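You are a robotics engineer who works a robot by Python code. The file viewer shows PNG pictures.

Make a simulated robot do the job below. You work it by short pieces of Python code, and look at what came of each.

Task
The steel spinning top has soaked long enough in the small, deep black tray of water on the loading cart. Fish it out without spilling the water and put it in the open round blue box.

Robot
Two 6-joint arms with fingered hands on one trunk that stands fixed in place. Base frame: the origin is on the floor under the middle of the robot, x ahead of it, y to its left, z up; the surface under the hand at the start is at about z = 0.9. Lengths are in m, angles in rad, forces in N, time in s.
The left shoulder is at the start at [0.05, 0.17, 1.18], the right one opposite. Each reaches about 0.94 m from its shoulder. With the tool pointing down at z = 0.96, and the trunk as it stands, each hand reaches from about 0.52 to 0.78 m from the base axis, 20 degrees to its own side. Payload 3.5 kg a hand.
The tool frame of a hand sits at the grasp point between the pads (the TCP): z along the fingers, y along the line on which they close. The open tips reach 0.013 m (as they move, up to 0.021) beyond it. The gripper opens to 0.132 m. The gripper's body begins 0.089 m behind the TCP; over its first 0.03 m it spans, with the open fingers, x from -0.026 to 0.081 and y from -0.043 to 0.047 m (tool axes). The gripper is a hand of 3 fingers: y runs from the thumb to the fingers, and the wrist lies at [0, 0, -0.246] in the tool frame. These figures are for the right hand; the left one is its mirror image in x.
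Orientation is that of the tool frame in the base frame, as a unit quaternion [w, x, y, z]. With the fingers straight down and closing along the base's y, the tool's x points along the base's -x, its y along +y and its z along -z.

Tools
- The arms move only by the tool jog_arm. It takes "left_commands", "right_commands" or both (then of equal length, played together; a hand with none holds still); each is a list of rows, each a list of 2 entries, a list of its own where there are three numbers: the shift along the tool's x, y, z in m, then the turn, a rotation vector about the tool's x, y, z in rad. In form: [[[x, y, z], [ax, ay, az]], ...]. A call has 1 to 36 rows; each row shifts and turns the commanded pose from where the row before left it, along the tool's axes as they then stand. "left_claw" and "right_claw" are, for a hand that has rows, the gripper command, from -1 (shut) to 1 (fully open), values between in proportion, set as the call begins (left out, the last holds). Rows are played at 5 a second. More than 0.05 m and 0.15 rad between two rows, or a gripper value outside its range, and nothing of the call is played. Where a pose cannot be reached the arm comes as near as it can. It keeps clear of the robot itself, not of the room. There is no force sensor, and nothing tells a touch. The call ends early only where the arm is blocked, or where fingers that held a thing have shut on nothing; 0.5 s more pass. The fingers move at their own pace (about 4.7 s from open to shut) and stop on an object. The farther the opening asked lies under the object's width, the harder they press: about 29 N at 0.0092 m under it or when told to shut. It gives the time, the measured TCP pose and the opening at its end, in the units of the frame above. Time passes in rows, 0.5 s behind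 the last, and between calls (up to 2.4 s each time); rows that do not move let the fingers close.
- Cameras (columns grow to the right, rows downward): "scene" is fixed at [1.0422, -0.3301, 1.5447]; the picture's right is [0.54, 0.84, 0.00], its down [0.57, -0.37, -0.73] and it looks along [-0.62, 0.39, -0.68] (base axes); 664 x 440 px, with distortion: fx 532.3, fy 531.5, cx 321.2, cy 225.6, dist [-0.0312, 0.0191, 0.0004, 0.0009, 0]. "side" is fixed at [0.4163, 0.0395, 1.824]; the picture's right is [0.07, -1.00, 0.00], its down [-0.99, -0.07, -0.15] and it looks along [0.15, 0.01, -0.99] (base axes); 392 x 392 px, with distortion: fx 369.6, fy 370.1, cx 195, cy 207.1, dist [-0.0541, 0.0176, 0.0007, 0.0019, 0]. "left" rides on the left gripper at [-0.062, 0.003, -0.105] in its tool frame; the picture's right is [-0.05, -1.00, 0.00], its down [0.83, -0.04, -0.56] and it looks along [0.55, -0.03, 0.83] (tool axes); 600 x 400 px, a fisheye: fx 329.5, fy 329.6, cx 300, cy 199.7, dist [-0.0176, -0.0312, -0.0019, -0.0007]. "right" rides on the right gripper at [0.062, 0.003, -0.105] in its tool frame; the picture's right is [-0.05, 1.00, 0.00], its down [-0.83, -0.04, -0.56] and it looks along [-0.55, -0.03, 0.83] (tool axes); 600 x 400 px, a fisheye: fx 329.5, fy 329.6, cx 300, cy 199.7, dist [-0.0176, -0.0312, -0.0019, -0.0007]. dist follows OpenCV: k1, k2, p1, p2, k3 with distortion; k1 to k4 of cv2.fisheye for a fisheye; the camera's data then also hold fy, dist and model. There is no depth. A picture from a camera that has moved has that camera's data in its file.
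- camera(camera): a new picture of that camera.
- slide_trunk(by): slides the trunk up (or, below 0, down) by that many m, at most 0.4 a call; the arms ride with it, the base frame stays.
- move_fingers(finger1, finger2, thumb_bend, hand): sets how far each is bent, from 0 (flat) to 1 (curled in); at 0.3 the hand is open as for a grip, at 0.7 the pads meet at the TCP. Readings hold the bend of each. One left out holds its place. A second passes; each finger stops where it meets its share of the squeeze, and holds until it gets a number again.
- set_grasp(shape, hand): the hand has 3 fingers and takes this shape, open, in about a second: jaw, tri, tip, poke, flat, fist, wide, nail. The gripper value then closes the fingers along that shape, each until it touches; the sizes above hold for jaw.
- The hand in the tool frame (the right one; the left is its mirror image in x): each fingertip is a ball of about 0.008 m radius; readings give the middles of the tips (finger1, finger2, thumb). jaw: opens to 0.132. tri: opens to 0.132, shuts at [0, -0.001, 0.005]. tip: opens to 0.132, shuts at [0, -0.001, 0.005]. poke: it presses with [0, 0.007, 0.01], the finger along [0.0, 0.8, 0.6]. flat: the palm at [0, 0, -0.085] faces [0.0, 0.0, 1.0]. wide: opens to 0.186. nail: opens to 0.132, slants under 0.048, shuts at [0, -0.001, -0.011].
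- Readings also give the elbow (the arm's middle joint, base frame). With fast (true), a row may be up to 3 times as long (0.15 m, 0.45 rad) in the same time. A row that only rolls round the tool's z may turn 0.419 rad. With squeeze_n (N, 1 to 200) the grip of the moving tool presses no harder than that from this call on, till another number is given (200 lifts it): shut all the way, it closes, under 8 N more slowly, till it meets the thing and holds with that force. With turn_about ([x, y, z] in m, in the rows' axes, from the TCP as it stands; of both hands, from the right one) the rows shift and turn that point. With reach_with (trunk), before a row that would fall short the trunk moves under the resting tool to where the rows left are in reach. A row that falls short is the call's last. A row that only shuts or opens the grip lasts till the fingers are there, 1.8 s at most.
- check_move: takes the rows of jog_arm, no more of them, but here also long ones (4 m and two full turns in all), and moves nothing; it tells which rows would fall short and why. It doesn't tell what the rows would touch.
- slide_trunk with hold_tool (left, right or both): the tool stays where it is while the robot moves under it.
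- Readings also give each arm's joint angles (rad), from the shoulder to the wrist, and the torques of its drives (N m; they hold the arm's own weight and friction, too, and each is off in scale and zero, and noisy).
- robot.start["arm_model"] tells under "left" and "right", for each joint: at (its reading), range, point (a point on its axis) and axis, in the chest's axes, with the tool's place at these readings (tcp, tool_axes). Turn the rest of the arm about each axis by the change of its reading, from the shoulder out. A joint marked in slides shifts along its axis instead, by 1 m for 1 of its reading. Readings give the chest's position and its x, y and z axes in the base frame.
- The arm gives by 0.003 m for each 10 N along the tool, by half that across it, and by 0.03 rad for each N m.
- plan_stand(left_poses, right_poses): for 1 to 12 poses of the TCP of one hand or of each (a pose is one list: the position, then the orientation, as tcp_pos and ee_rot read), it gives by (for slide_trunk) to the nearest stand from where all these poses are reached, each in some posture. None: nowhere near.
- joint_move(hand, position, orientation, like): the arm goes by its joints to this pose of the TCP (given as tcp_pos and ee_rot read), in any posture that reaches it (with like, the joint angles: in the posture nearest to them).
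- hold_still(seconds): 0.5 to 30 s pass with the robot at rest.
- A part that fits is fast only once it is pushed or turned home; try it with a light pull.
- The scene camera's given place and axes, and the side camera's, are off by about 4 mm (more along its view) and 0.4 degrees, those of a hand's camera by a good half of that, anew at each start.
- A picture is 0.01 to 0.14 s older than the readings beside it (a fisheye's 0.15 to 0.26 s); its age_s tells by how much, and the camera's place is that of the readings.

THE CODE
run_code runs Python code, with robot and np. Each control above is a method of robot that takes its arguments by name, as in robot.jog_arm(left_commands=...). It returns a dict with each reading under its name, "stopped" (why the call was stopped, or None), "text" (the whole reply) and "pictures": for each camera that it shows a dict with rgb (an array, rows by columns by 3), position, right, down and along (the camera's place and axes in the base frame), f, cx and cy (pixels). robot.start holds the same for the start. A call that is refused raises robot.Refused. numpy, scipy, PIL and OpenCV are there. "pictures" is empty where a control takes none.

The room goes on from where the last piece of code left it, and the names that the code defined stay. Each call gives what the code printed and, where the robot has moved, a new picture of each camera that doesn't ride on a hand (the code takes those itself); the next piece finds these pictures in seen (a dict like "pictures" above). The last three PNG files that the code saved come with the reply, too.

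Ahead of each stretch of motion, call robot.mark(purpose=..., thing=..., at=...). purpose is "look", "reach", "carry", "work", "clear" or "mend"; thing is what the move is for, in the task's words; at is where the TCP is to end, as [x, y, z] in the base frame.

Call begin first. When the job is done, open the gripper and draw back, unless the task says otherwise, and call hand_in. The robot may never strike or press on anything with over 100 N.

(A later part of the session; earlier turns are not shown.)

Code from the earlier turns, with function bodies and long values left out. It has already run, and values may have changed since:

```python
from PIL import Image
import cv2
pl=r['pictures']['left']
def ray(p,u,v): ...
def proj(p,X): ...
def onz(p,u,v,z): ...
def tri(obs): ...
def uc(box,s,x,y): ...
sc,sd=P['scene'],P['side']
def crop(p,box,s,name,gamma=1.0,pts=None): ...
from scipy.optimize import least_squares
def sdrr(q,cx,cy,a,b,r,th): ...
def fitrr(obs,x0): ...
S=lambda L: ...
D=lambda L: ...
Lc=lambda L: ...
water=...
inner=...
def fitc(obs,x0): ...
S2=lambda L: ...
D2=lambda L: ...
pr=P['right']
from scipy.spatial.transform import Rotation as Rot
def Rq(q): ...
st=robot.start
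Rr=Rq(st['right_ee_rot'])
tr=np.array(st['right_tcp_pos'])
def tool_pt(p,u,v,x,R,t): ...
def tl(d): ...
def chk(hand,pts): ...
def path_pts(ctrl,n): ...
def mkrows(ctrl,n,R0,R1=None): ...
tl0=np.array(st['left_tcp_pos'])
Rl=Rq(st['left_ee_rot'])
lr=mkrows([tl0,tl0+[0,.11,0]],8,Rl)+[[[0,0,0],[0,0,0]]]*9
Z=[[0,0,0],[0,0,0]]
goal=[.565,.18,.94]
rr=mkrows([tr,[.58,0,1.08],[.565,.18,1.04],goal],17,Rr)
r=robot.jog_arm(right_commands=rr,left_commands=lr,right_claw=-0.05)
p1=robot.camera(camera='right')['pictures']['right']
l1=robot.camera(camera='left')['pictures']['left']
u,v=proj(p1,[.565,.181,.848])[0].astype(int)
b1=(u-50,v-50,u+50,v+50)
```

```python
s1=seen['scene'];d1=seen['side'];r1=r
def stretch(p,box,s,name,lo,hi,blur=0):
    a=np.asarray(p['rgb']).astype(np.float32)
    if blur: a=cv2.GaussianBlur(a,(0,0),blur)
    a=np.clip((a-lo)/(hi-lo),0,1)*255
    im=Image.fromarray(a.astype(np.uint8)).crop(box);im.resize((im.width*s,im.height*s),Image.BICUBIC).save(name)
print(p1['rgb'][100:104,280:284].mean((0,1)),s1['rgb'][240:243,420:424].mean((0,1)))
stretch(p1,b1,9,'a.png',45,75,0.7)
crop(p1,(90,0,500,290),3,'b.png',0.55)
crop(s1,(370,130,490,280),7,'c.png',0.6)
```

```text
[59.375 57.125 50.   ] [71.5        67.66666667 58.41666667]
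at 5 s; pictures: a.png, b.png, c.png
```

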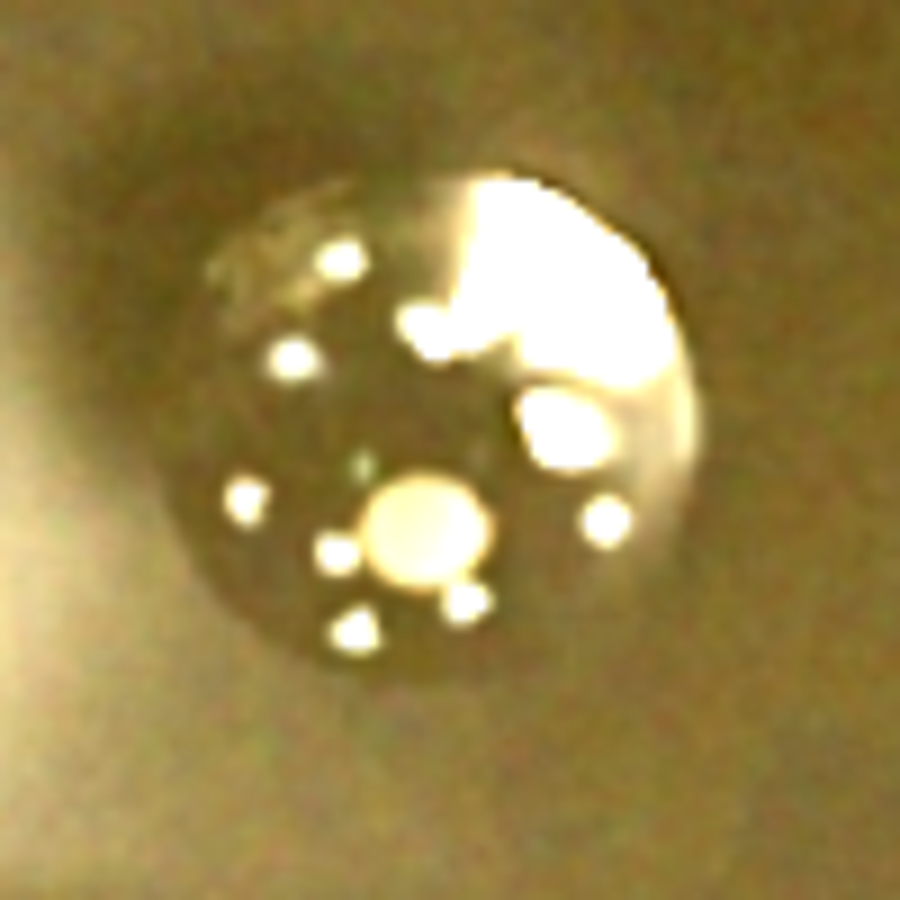

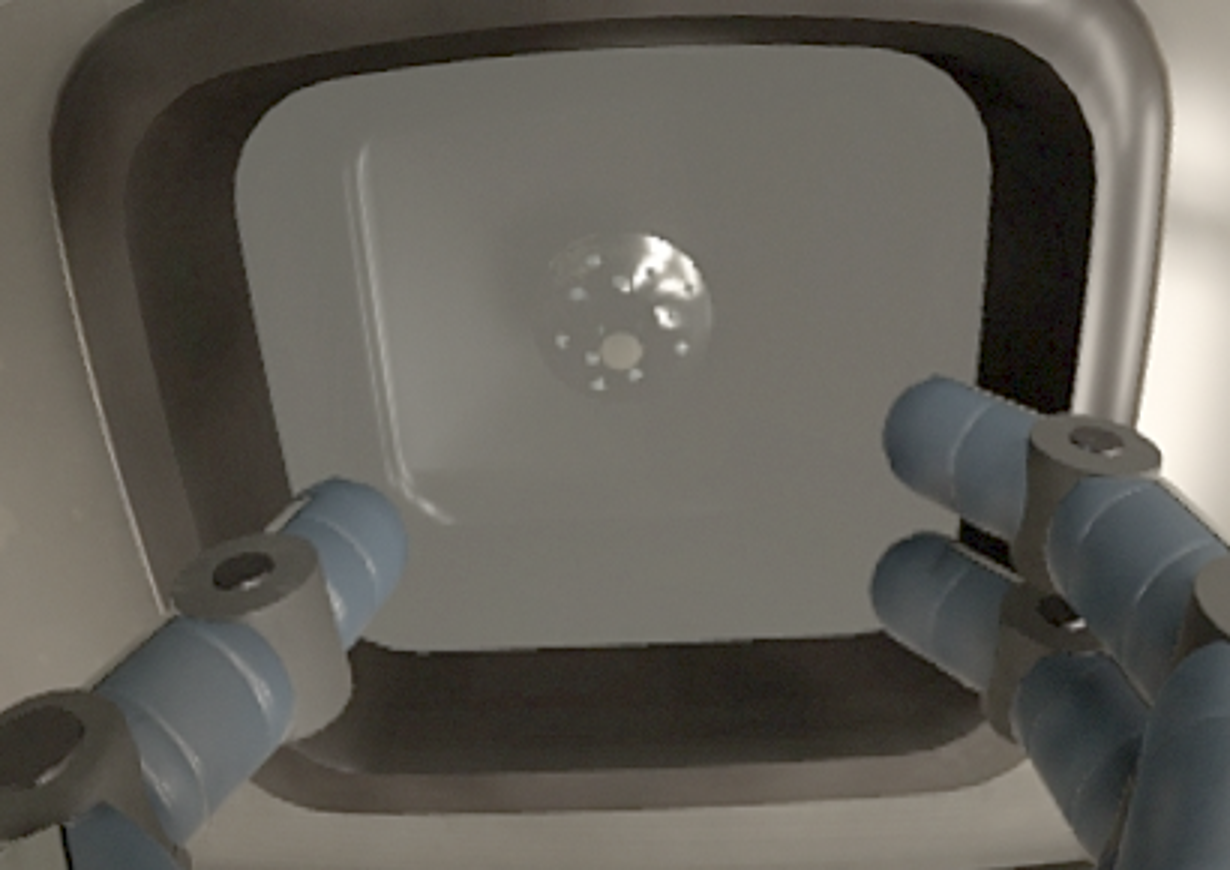

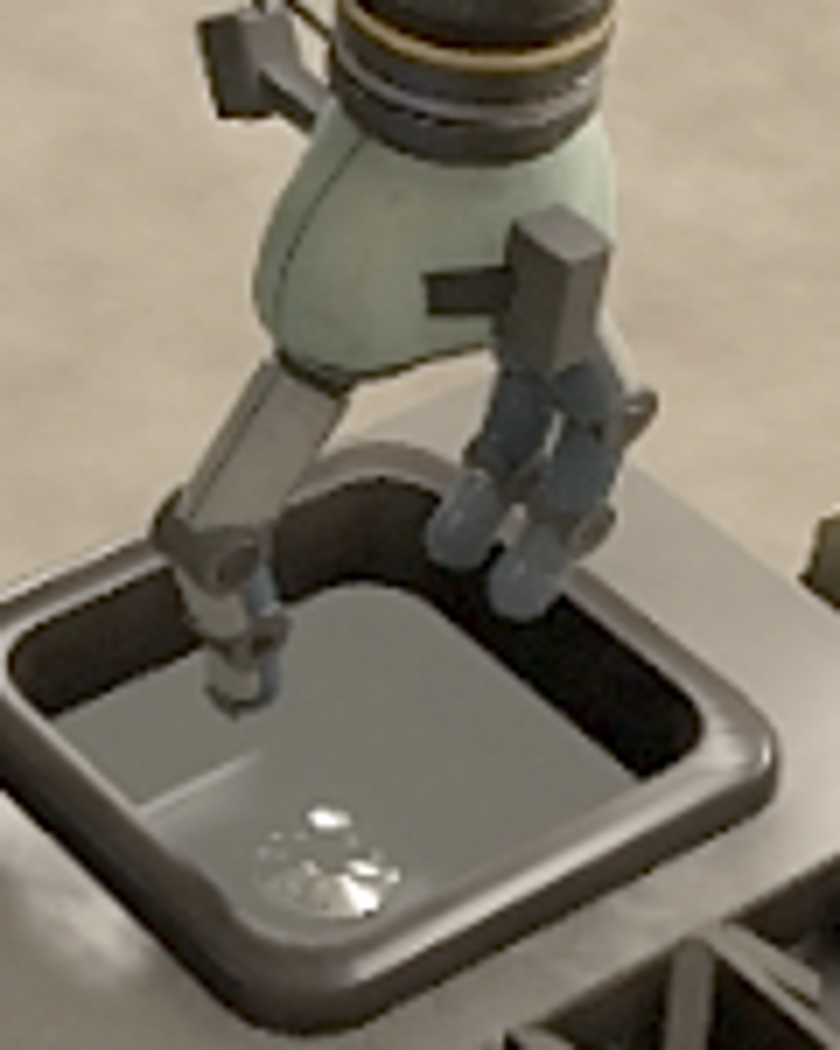

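```python
H=lambda L:[(p1,*uc((90,0),3,*q)) for q in L]
w2=H([(236,190),(252,130),(305,88),(450,62),(620,47),(780,44),(900,54),(960,88),(988,150),(985,270),(978,380),(870,633),(700,645),(550,650),(420,652),(290,490),(258,340)])
print('water',fitrr(water+w2,[.56,.18,.06,.06,.02,0,.87]))
i2=H([(128,200),(150,125),(230,75),(450,35),(700,15),(900,20),(1000,36),(1070,95),(1095,180),(1086,300),(1072,410),(950,745),(800,765),(600,773),(380,773),(195,530),(158,370)])
print('inner',fitrr(inner+i2,[.56,.18,.07,.07,.02,0,.91]))
def fitrr_z(obs,x0,z):
    f=lambda x:[sdrr(onz(p,u,v,z),*x[:6]) for p,u,v in obs]
    s=least_squares(f,x0,x_scale=0.01);return s.x.round(4),np.abs(s.fun).max().round(4)
for z in (.875,.88,.885):
    print(z,'R',fitrr_z(w2,[.56,.18,.06,.06,.02,0],z));print('  side',fitrr_z([o for o in water if o[0] is sd],[.56,.18,.06,.06,.02,0],z));print('  left',fitrr_z([o for o in water if o[0] is pl],[.56,.18,.06,.06,.02,0],z))
for z in (.905,.91): print(z,'inner R',fitrr_z(i2,[.56,.18,.06,.06,.02,0],z))
T=lambda L:[(p1,*uc(b1,9,*q)) for q in L]
disc=T([(208,268),(335,182),(500,181),(570,207),(635,262),(678,335),(698,420),(680,530),(410,687),(310,662),(230,605),(165,490)])
for z in (.84,.845,.85,.855):
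    f=lambda x:[np.linalg.norm(onz(p,u,v,z)[:2]-x[:2])-x[2] for p,u,v in disc]
    s=least_squares(f,[.56,.18,.02]);print('disc',z,s.x.round(4),np.abs(s.fun).max().round(4))
print('stem',tri([(sc,*uc((400,238),26,440,235)),(sd,*uc((132,190),26,370,348))]+T([(424,531)])+Lc([(438,434)])))
for z in (.86,.865,.87): print(z,onz(*T([(424,531)])[0],z).round(4),np.linalg.norm(onz(*T([(362,531)])[0],z)-onz(*T([(488,531)])[0],z)))
print('disc c',tri([(sc,*uc((400,238),26,435,440)),(sd,*uc((132,190),26,388,392))]+T([(428,432)])+Lc([(412,418)])))
R1=Rq(r1['right_ee_rot']);t1=np.array(r1['right_tcp_pos'])
for n,(u,v),x in [('th tip',(412,357),0),('th dip',(342,383),.0095),('th pip',(205,505),.0115),('th pip out',(148,520),.0115),('th pip in',(272,490),.0115),('f tip',(805,288),.012),('f2 tip',(797,390),-.012),('f dip',(910,297),.0215),('f pip',(1032,407),.0235),('f pip out',(1088,425),.0235),('f pip in',(976,392),.0235)]:
    print(n,tool_pt(p1,u/2-.25,v/2-.25,x,R1,t1))
for n,q,x in [('th tip',(243,682),0),('th pip',(235,565),-.0115),('f1 tip',(457,540),.012),('f2 tip',(520,590),-.012),('f2 pip',(638,415),-.0235),('f2 dip',(593,532),-.0215)]:
    print('scene',n,tool_pt(s1,*uc((370,130),7,*q),x,R1,t1))
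print(proj(s1,R1.apply(r1['right_fingertips'])+t1),[uc((370,130),7,*q) for q in [(457,540),(520,590),(243,682)]])
print(proj(p1,R1.apply(r1['right_fingertips'])+t1)*2)
```

```text
water (array([0.566 , 0.1792, 0.0599, 0.0659, 0.0186, 0.0077, 0.8779]), np.float64(0.0045))
inner (array([0.5652, 0.1785, 0.0639, 0.0717, 0.0221, 0.0028, 0.9104]), np.float64(0.0034))
0.875 R (array([ 0.5663,  0.1787,  0.061 ,  0.0682,  0.0224, -0.0055]), np.float64(0.0004))
  side (array([0.5682, 0.1815, 0.0592, 0.0661, 0.0185, 0.0009]), np.float64(0.0006))
  left (array([0.5634, 0.1775, 0.0597, 0.0662, 0.0165, 0.0101]), np.float64(0.0006))
0.88 R (array([ 0.5644,  0.1789,  0.0592,  0.0662,  0.0217, -0.0055]), np.float64(0.0004))
  side (array([0.5674, 0.1808, 0.0589, 0.0657, 0.0184, 0.0009]), np.float64(0.0006))
  left (array([0.5645, 0.1789, 0.059 , 0.0654, 0.0164, 0.0101]), np.float64(0.0006))
0.885 R (array([ 0.5625,  0.179 ,  0.0575,  0.0642,  0.0211, -0.0055]), np.float64(0.0004))
  side (array([0.5666, 0.18  , 0.0586, 0.0654, 0.0183, 0.0009]), np.float64(0.0006))
  left (array([0.5655, 0.1803, 0.0583, 0.0647, 0.0162, 0.0101]), np.float64(0.0006))
0.905 inner R (array([ 0.5681,  0.1787,  0.0677,  0.0749,  0.0227, -0.0068]), np.float64(0.0007))
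0.91 inner R (array([ 0.5657,  0.1789,  0.0653,  0.0723,  0.0219, -0.0068]), np.float64(0.0007))
disc 0.84 [0.5655 0.1787 0.0198] 0.0003
disc 0.845 [0.5639 0.1788 0.0193] 0.0003
disc 0.85 [0.5624 0.179  0.0188] 0.0003
disc 0.855 [0.5608 0.1791 0.0184] 0.0003
stem (array([0.56492084, 0.17918408, 0.86433916]), [0.0017, 0.002, 0.0005, 0.0003])
0.86 [0.5661 0.1787 0.86  ] 0.008310764503094235
0.865 [0.5643 0.1789 0.865 ] 0.008087836270715099
0.87 [0.5626 0.179  0.87  ] 0.007864908038335953
disc c (array([0.56455318, 0.18029679, 0.84326465]), [0.0003, 0.0013, 0.0013, 0.0007])
th tip [-0.     -0.0379  0.0046]
th dip [ 0.0095 -0.0422 -0.0198]
th pip [ 0.0115 -0.052  -0.0522]
th pip out [ 0.0115 -0.061  -0.0557]
th pip in [ 0.0115 -0.0422 -0.0489]
f tip [0.012  0.0387 0.0027]
f2 tip [-0.012   0.0401  0.0046]
f dip [ 0.0215  0.0484 -0.0216]
f pip [ 0.0235  0.0506 -0.0546]
f pip out [ 0.0235  0.0572 -0.0588]
f pip in [ 0.0235  0.0442 -0.051 ]
scene th tip [-0.     -0.0394  0.0098]
scene th pip [-0.0115 -0.0586 -0.0454]
scene f1 tip [0.012  0.0393 0.0098]
scene f2 tip [-0.012   0.0385  0.0082]
scene f2 pip [-0.0235  0.0535 -0.0489]
scene f2 dip [-0.0215  0.0492 -0.0127]
[[435.37150903 204.80959701]
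 [444.44642871 212.3291118 ]
 [404.77164709 224.47697994]] [(434.8571428571429, 206.71428571428572), (443.8571428571429, 213.85714285714286), (404.2857142857143, 227.0)]
[[802.68643045 286.07905044]
 [790.99923815 390.38121948]
 [404.81428142 358.13406744]]
at 5 s; pictures: none, as the robot has not moved
```

```python
robot.mark(purpose="reach",thing="steel spinning top",at=[.564,.1785,.848])
rows=mkrows([t1,[.564,.1785,.92],[.564,.1785,.862]],8,R1)
r2=robot.jog_arm(right_commands=rows,right_claw=-0.18)
def show(r): print({k:r[k] for k in ['stopped','time','right_tcp_pos','right_ee_rot','right_finger_gap','right_bend','right_fingertips','right_joint torques']})
show(r2)
p2=robot.camera(camera='right')['pictures']['right']
l2=robot.camera(camera='left')['pictures']['left']
crop(p2,(0,0,600,400),2,'a.png',0.7)
u,v=proj(p2,[.564,.179,.848])[0].astype(int);print(u,v)
b2=(u-75,v-75,u+75,v+75);stretch(p2,b2,6,'b.png',40,110,0.5)
crop(l2,(380,10,540,170),6,'c.png',0.6)
```

```text
{'stopped': None, 'time': 6.7, 'right_tcp_pos': [0.5651, 0.1781, 0.8621], 'right_ee_rot': [0.0, 0.0, 1.0, -0.001], 'right_finger_gap': 0.0542, 'right_bend': [0.54, 0.54, 0.54], 'right_fingertips': [[0.0118, 0.0348, 0.005], [-0.0122, 0.0354, 0.0041], [0.0003, -0.0363, 0.0044]], 'right_joint torques': [-0.39, 12.52, -0.3, -3.4, 0.03, 0.04, -0.1]}
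303 160
at 7 s; pictures: scene, side, a.png, b.png, c.png
```

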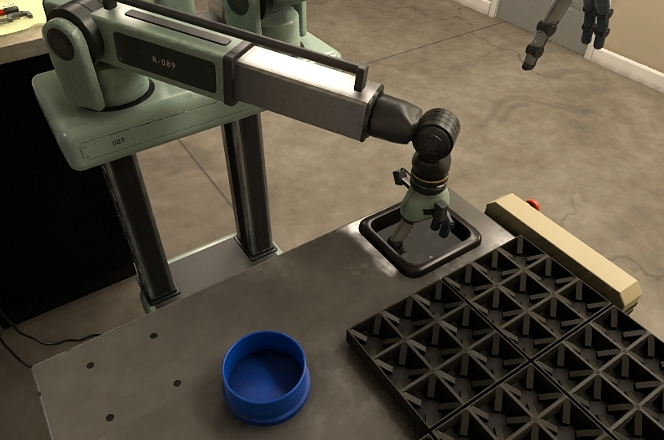

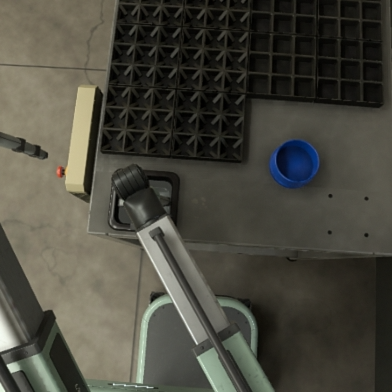

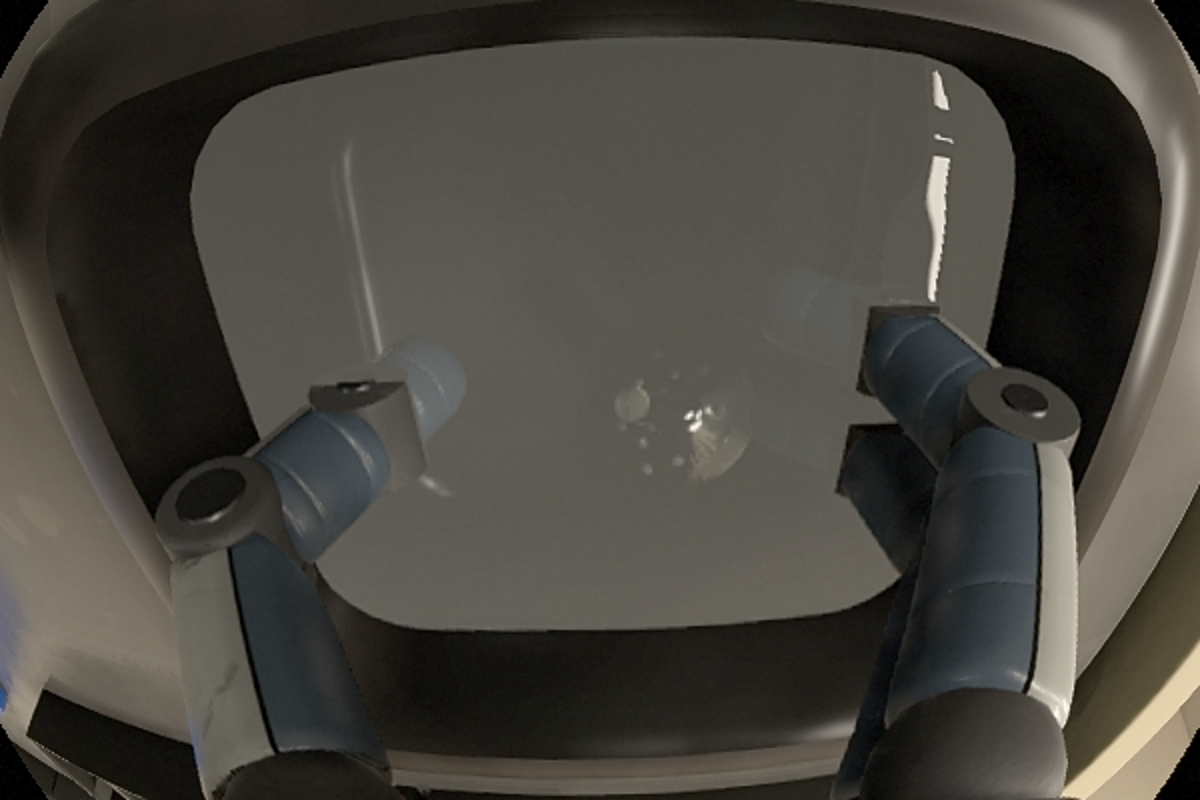

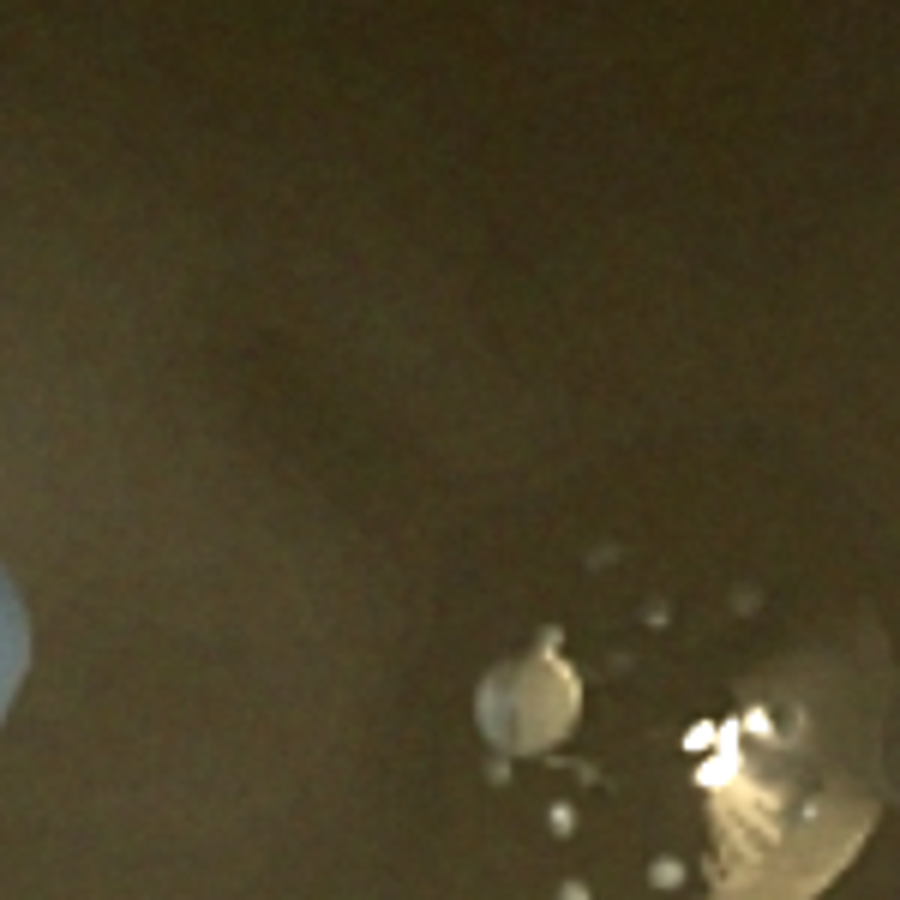

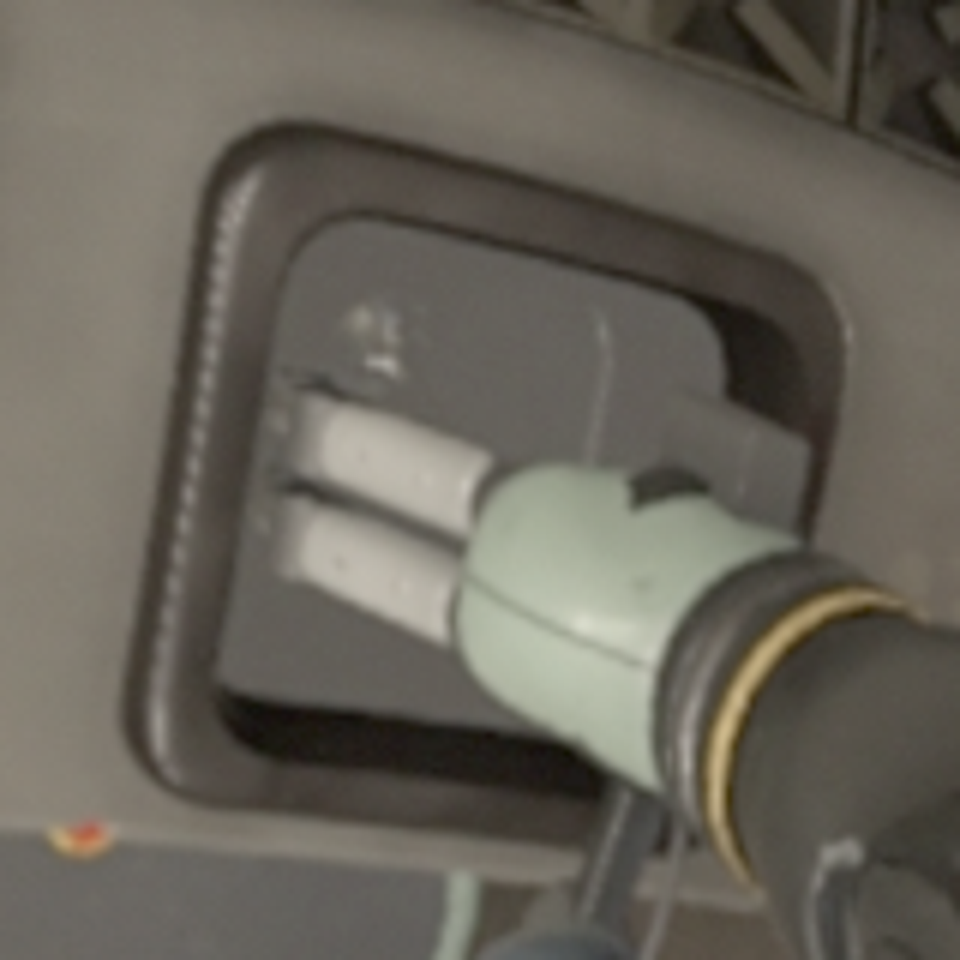

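```python
c=robot.camera(camera='right');p3=c['pictures']['right'];print(c.get('time'))
l3=robot.camera(camera='left')['pictures']['left']
b3=(220,100,420,280)
stretch(p2,b3,5,'a.png',42,85,0.8)
stretch(p3,b3,5,'b.png',42,85,0.8)
stretch(l3,(400,30,500,130),9,'c.png',35,100,0.5)
```

```text
None
at 7 s; pictures: a.png, b.png, c.png
```

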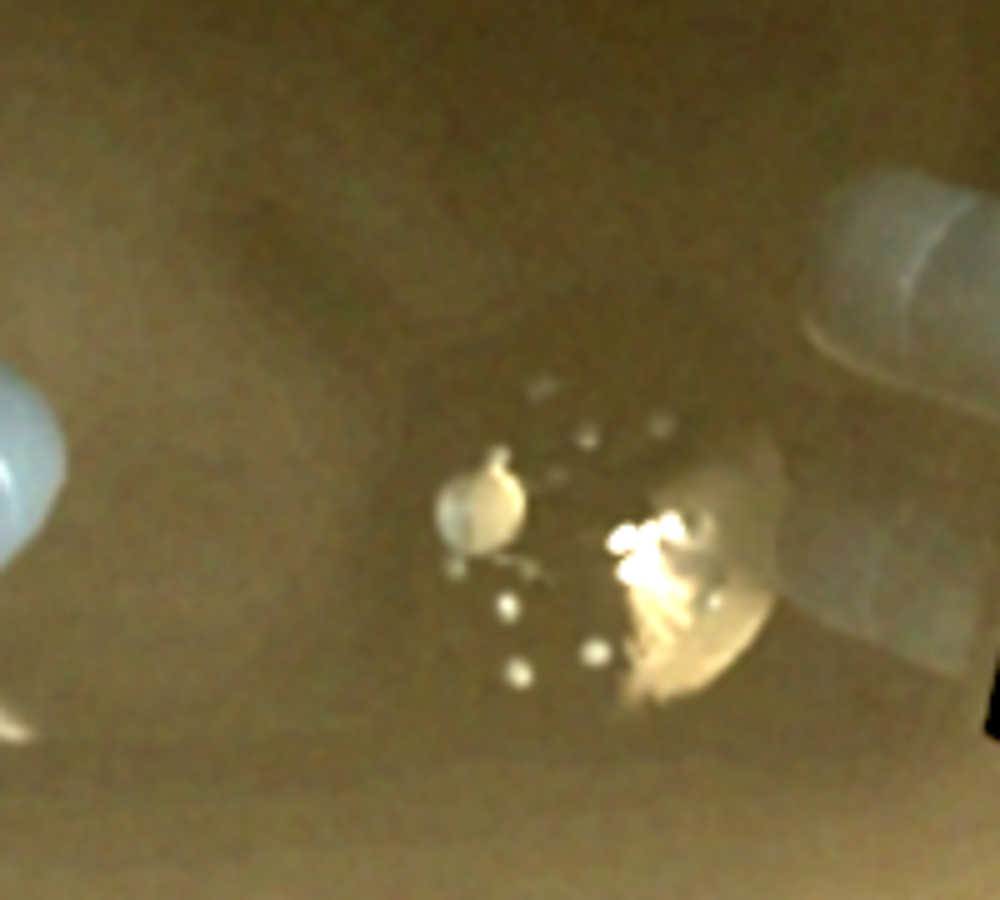

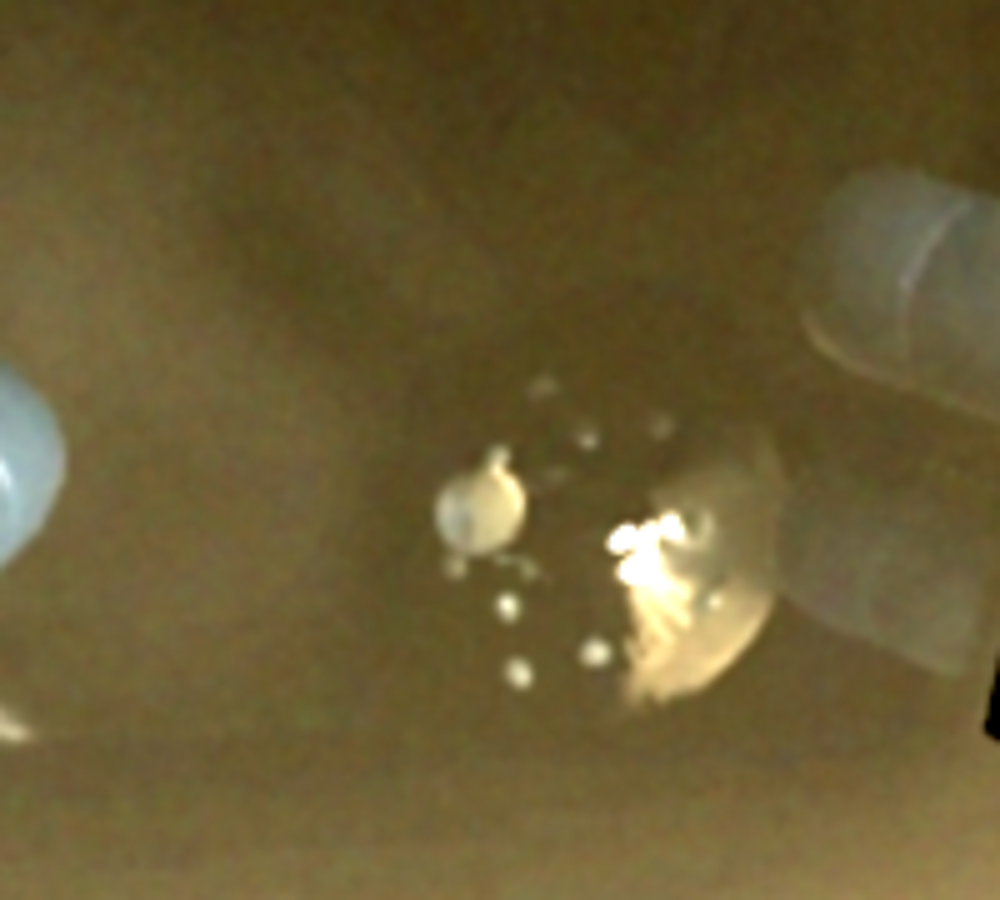

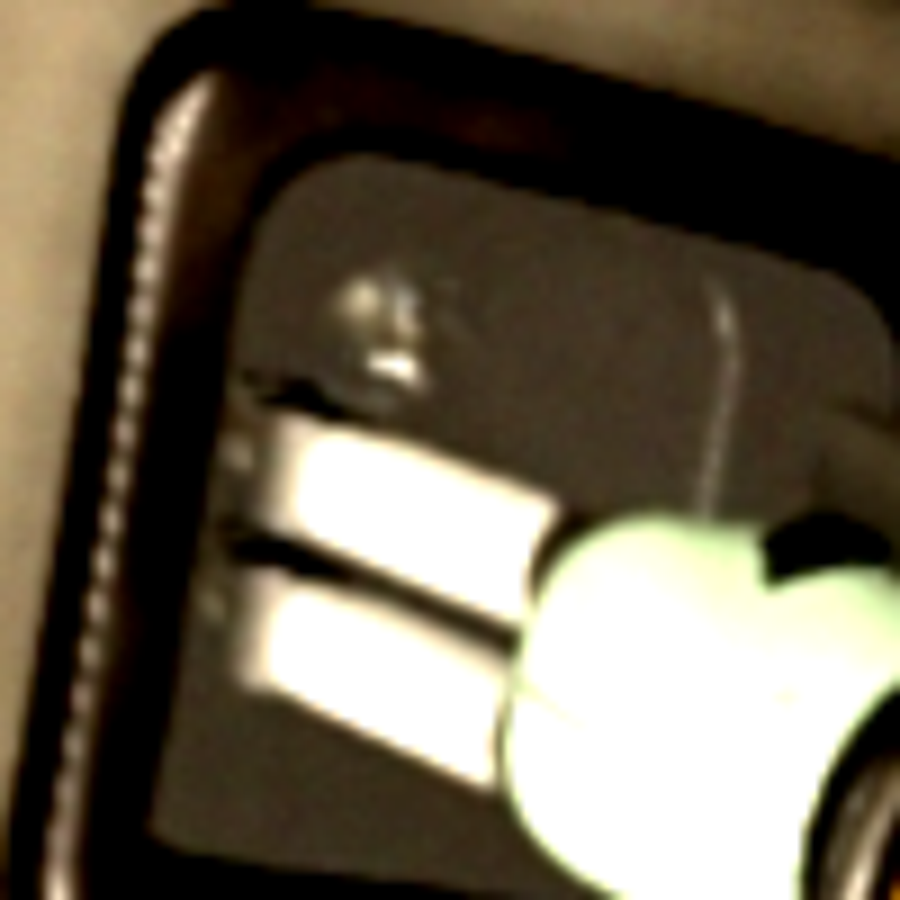

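```python
def avg(cam,n=12):
    ps=[robot.camera(camera=cam)['pictures'][cam] for _ in range(n)]
    p=dict(ps[-1]);p['rgb']=np.mean([q['rgb'].astype(np.float32) for q in ps],0);return p
p3=avg('right',8)
r3=robot.hold_still(seconds=1.0);show(r3)
p4=avg('right');l4=avg('left',6)
stretch(p3,b3,5,'a.png',45,75,0.6)
stretch(p4,b3,5,'b.png',45,75,0.6)
stretch(l4,(400,30,500,130),9,'c.png',40,80,0)
```

```text
{'stopped': None, 'time': 7.7, 'right_tcp_pos': [0.5651, 0.1781, 0.8622], 'right_ee_rot': [0.0, 0.0, 1.0, 0.0], 'right_finger_gap': 0.0542, 'right_bend': [0.54, 0.54, 0.54], 'right_fingertips': [[0.0118, 0.0348, 0.005], [-0.0122, 0.0354, 0.0041], [0.0003, -0.0363, 0.0044]], 'right_joint torques': [-0.29, 12.84, -0.24, -2.99, 0.06, -0.03, -0.03]}
at 8 s; pictures: scene, side, a.png, b.png, c.png
```

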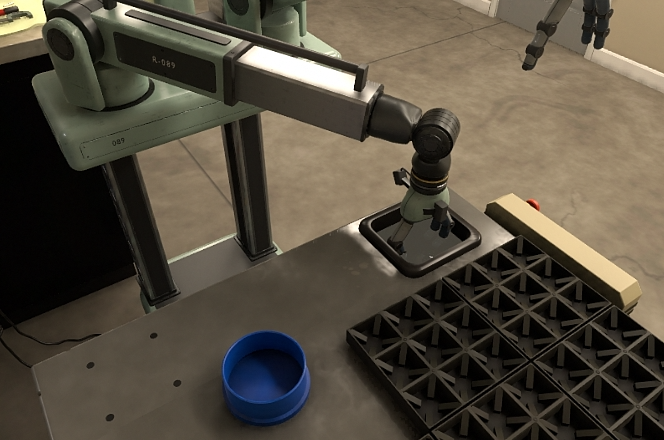

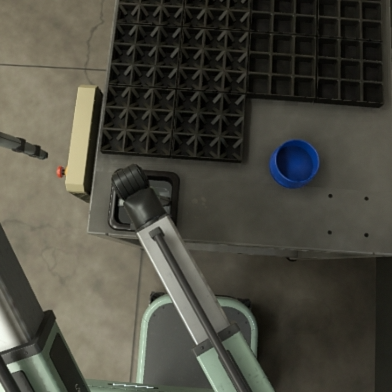

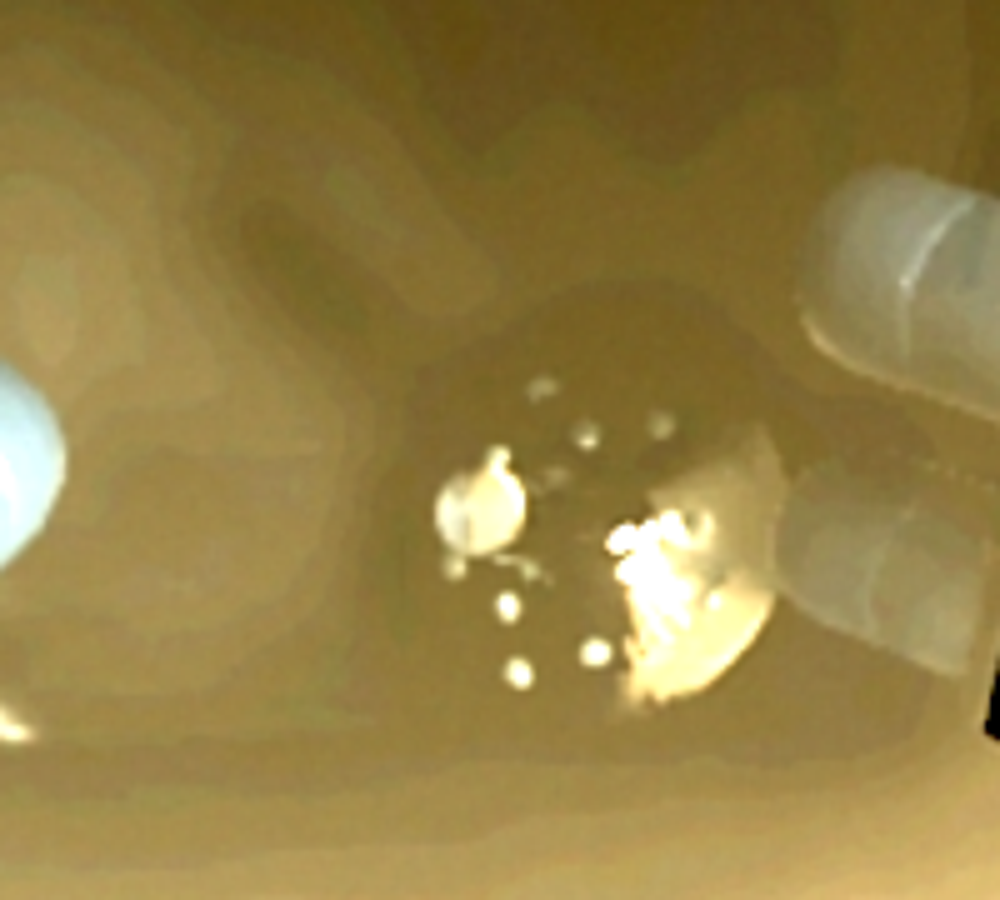

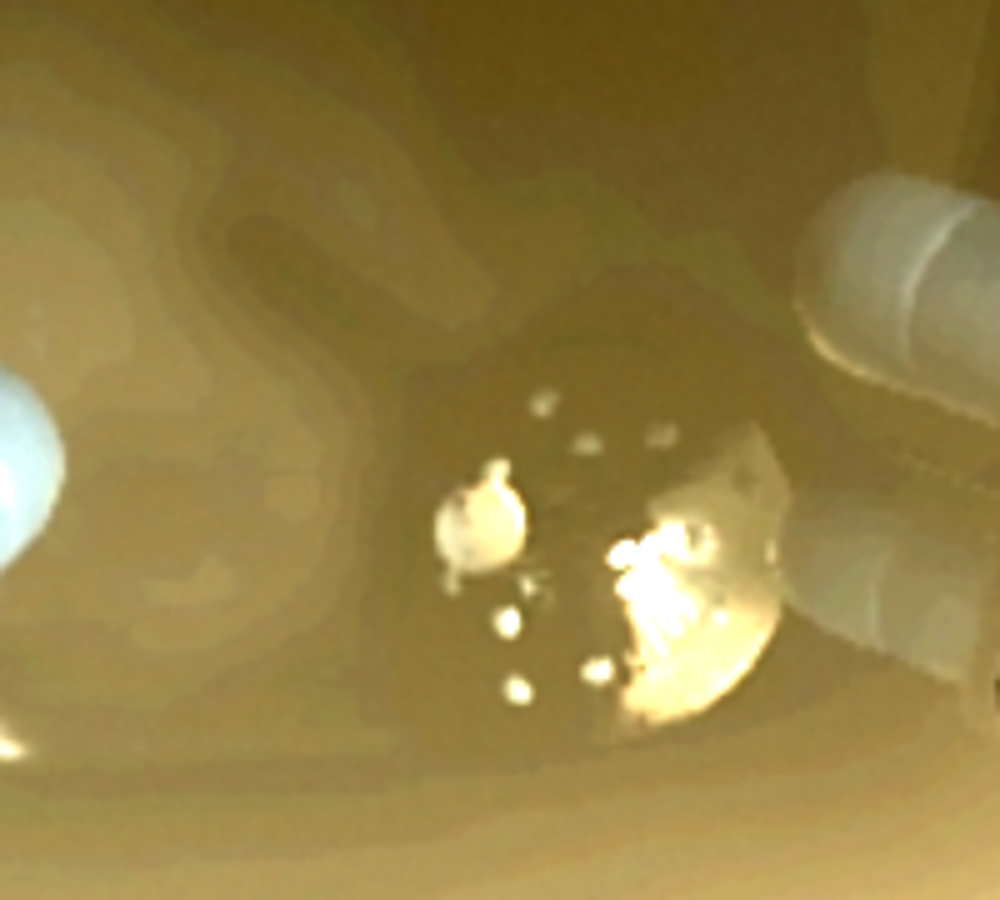

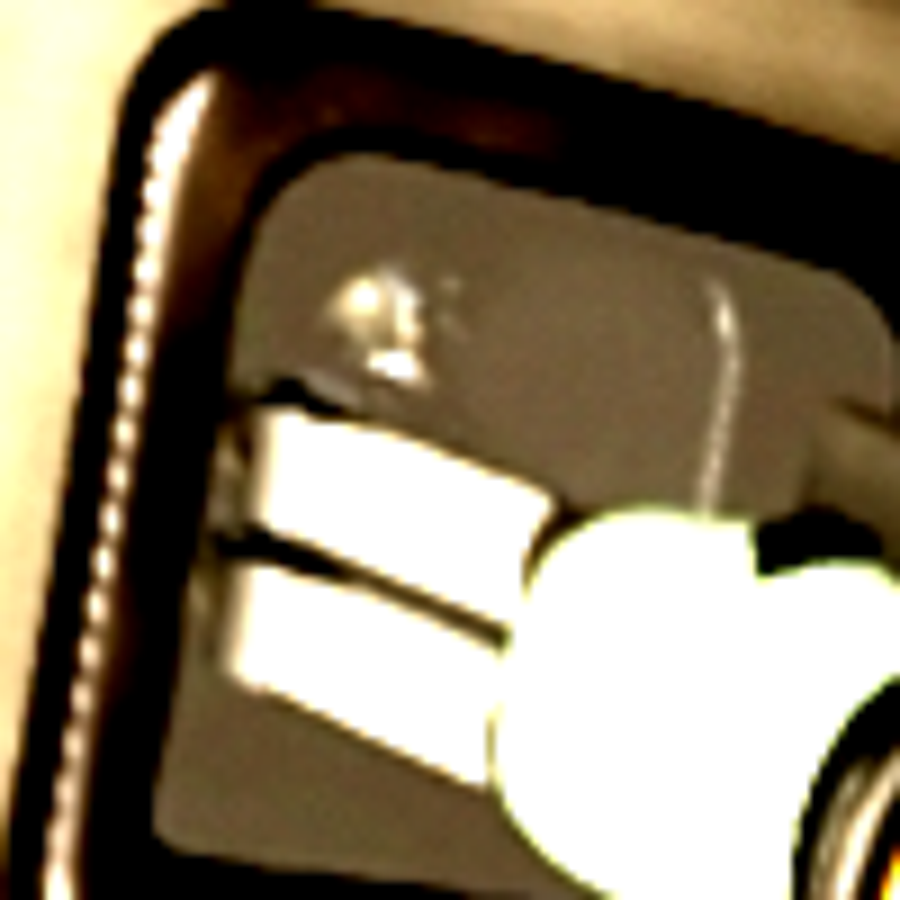

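```python
s4=seen['scene']
U=lambda L:[(p4,*uc(b3,5,*q)) for q in L]
rim4=U([(755,422),(782,470),(790,510),(781,610),(760,660),(715,705),(660,725),(610,738)])
stem4=U([(480,527)])[0]
print('stem dia px',91/5,'dist',0.0081/(91/5/329.5))
print('stem',tri([stem4,(s4,433,257)]))
print('bubble E',tri(U([(518,690)])+[(l4,*uc((400,30),9,452,287))]))
B1=T([(341,260),(293,359),(246,499),(338,552),(355,630),(465,601),(606,520),(570,428),(625,340),(510,293),(425,325)])
B4=U([(543,403),(497,468),(453,582),(508,622),(518,690),(597,670),(718,615),(697,537),(745,480),(662,435),(586,443)])
def circ_res(o,c,n,rad):
    O,d=ray(*o);X=O+d*((c-O)@n)/(d@n);return np.linalg.norm(X-c)-rad
def f(x,ret=False):
    c0=np.array([x[0],x[1],.845]);rad=x[2];h=x[3];c=x[4:7];R=Rot.from_rotvec(x[7:10]);n=R.apply([0,0,1]);res=[]
    res+=[circ_res(o,c0,np.array([0,0,1.]),rad)*1500 for o in disc]
    res+=[circ_res(o,c,n,rad)*2200 for o in rim4]
    res+=list(proj(p1,c0+[0,0,h])[0]-T([(424,531)])[0][1:])+list(proj(p4,c+n*h)[0]-stem4[1:])
    L=[]
    for i,(a,b) in enumerate(zip(B1,B4)):
        X=onz(*a,.845+x[10+i])-c0;L.append([np.hypot(*X[:2]),X[2]])
        res+=list(proj(p4,c+R.apply(X))[0]-b[1:])
    return (np.array(L),n) if ret else res
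s=least_squares(f,[.564,.179,.0193,.02,.585,.195,.845,.3,-.2,0]+[.005]*11,x_scale=[.01]*7+[.3]*3+[.01]*11)
print(s.x[:10].round(4),np.abs(s.fun).max());L,n4=f(s.x,True);print(L.round(4),n4,np.degrees(np.arccos(n4[2])))
c4=s.x[4:7];R4=Rot.from_rotvec(s.x[7:10])
a=np.linspace(0,6.283,60);ring=np.c_[np.cos(a),np.sin(a),0*a]
pts=[('red',c4+R4.apply(ring*s.x[2])),('lime',c4+R4.apply(ring*.004+[0,0,s.x[3]]))]
crop(p4,b3,5,'a.png',.7,pts);crop(l4,(415,40,475,100),14,'b.png',.7,pts);crop(s4,(405,230,465,285),14,'c.png',.7,pts)
```

```text
stem dia px 18.2 dist 0.1466456043956044
stem (array([0.5893434 , 0.18872525, 0.8505508 ]), [0.0067, 0.0067])
bubble E (array([0.6017241 , 0.18708278, 0.85158632]), [0.0011, 0.0011])
[ 0.5638  0.1789  0.0192  0.0228  0.5897  0.1929  0.8454  0.4473 -0.6311
  0.0969] 1.4376062277783244
[[ 0.0135 -0.0024]
 [ 0.0108  0.0003]
 [ 0.0137  0.0003]
 [ 0.0104  0.0022]
 [ 0.0154  0.0016]
 [ 0.0123  0.0024]
 [ 0.0144 -0.0002]
 [ 0.0101 -0.0009]
 [ 0.0152 -0.0037]
 [ 0.0111 -0.0031]
 [ 0.0082  0.0011]] [-0.54846785 -0.43244835  0.71566154] 44.30255871620254
at 8 s; pictures: a.png, b.png, c.png
```

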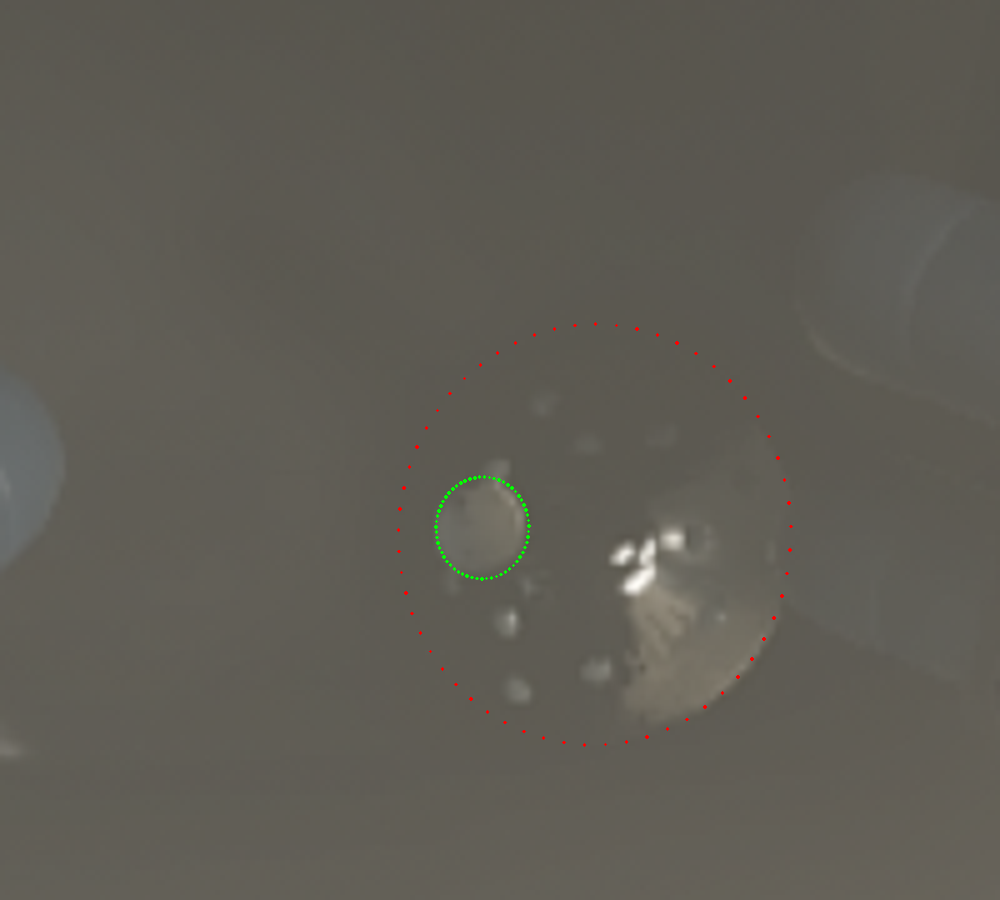

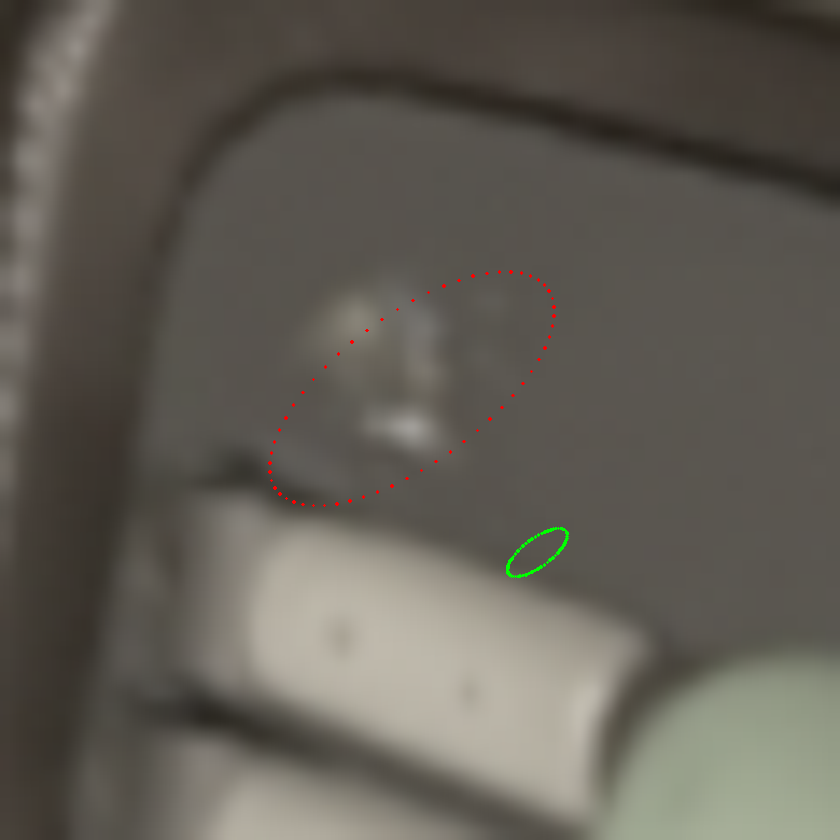

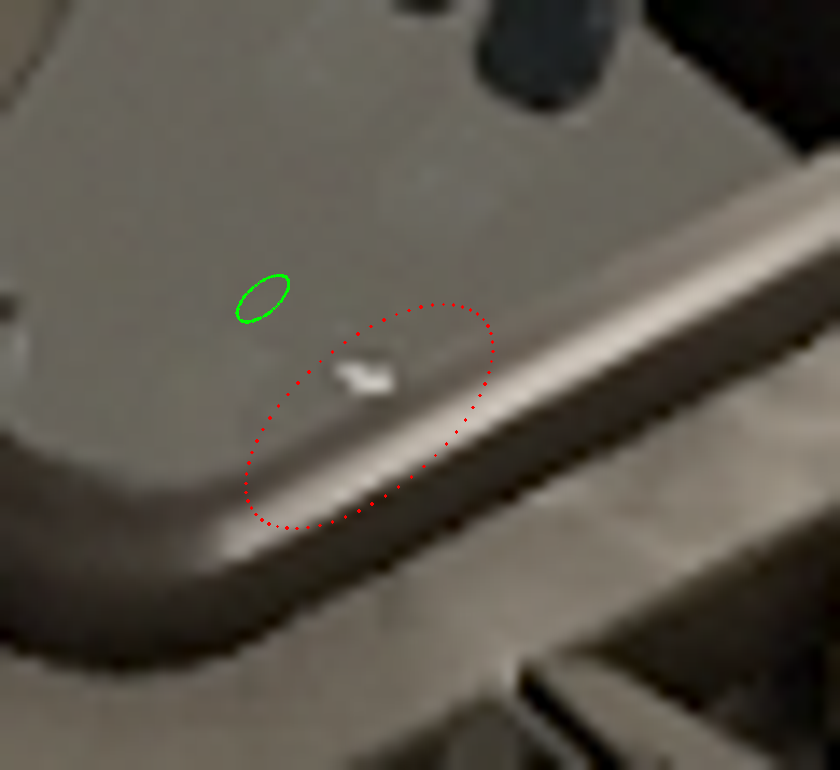

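```python
l4=avg('left',24);s4=avg('scene',24)
print(l4['rgb'][70:73,462:465].mean((0,1)),s4['rgb'][243:246,420:423].mean((0,1)))
def gs(p,box,s,name,lo,hi,pts=None,blur=0):
    q=dict(p);g=p['rgb'].astype(np.float32).mean(2)
    if blur: g=cv2.GaussianBlur(g,(0,0),blur)
    g=np.clip((g-lo)/(hi-lo),0,1)*255;q['rgb']=np.dstack([g]*3);crop(q,box,s,name,1,pts)
LB=[(4,uc((415,40),14,488,300)),(3,uc((415,40),14,483,357))]
def f(x,ret=False,useL=True):
    c0=np.array([x[0],x[1],.845]);rad=x[2];h=x[3];c=x[4:7];R=Rot.from_rotvec(x[7:10]);n=R.apply([0,0,1]);res=[]
    res+=[circ_res(o,c0,np.array([0,0,1.]),rad)*1500 for o in disc]
    res+=[circ_res(o,c,n,rad)*2200 for o in rim4]
    res+=list(proj(p1,c0+[0,0,h])[0]-T([(424,531)])[0][1:])+list(proj(p4,c+n*h)[0]-stem4[1:])
    L=[];W=[]
    for i,(a,b) in enumerate(zip(B1,B4)):
        X=onz(*a,.845+x[10+i])-c0;rr_=np.hypot(*X[:2]);L.append([rr_,X[2]]);W.append(c+R.apply(X))
        res+=list(proj(p4,W[-1])[0]-b[1:]);res.append((X[2]-x[21]-x[22]*(rr_-.012))*2000)
    if useL:
        for i,uv in LB: res+=list((proj(l4,W[i])[0]-uv)*.5)
    return (np.array(L),n,np.array(W)) if ret else res
for useL in (False,True):
    s=least_squares(lambda x:f(x,useL=useL),[.564,.179,.0193,.02,.585,.195,.845,.3,-.2,0]+[.005]*11+[.003,-.3],x_scale=[.01]*7+[.3]*3+[.01]*12+[1])
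    L,n4,W=f(s.x,True);print(s.x[:10].round(4),s.x[21:],np.abs(s.fun).max(),n4,np.degrees(np.arccos(n4[2])))
c4=s.x[4:7];R4=Rot.from_rotvec(s.x[7:10])
pts=[('red',c4+R4.apply(ring*s.x[2])),('lime',c4+R4.apply(ring[::4]*.004+[0,0,s.x[3]])),('cyan',W)]
m=l4['rgb'][70:73,462:465].mean();gs(l4,(415,40,475,100),14,'b.png',m-7,m+12,pts)
m=s4['rgb'][243:246,420:423].mean();gs(s4,(405,230,465,285),14,'c.png',m-7,m+12,pts)
gs(p4,b3,5,'a.png',50,68,pts)
```

```text
[57.86111  54.087967 48.569443] [70.30556 66.5     58.10185]
[ 0.5637  0.1788  0.0192  0.0244  0.5913  0.1933  0.8435  0.4381 -0.6384
  0.0467] [ 0.00092791 -0.32050045] 1.6163326903893136 [-0.56657601 -0.40966497  0.7149589 ] 44.36016895430847
[ 0.5637  0.1788  0.0192  0.0243  0.5911  0.1933  0.8439  0.4398 -0.6397
  0.0478] [ 0.00109345 -0.31831207] 1.5326460851874373 [-0.56716256 -0.411311    0.7135474 ] 44.4757206330837
at 8 s; pictures: b.png, c.png, a.png
```

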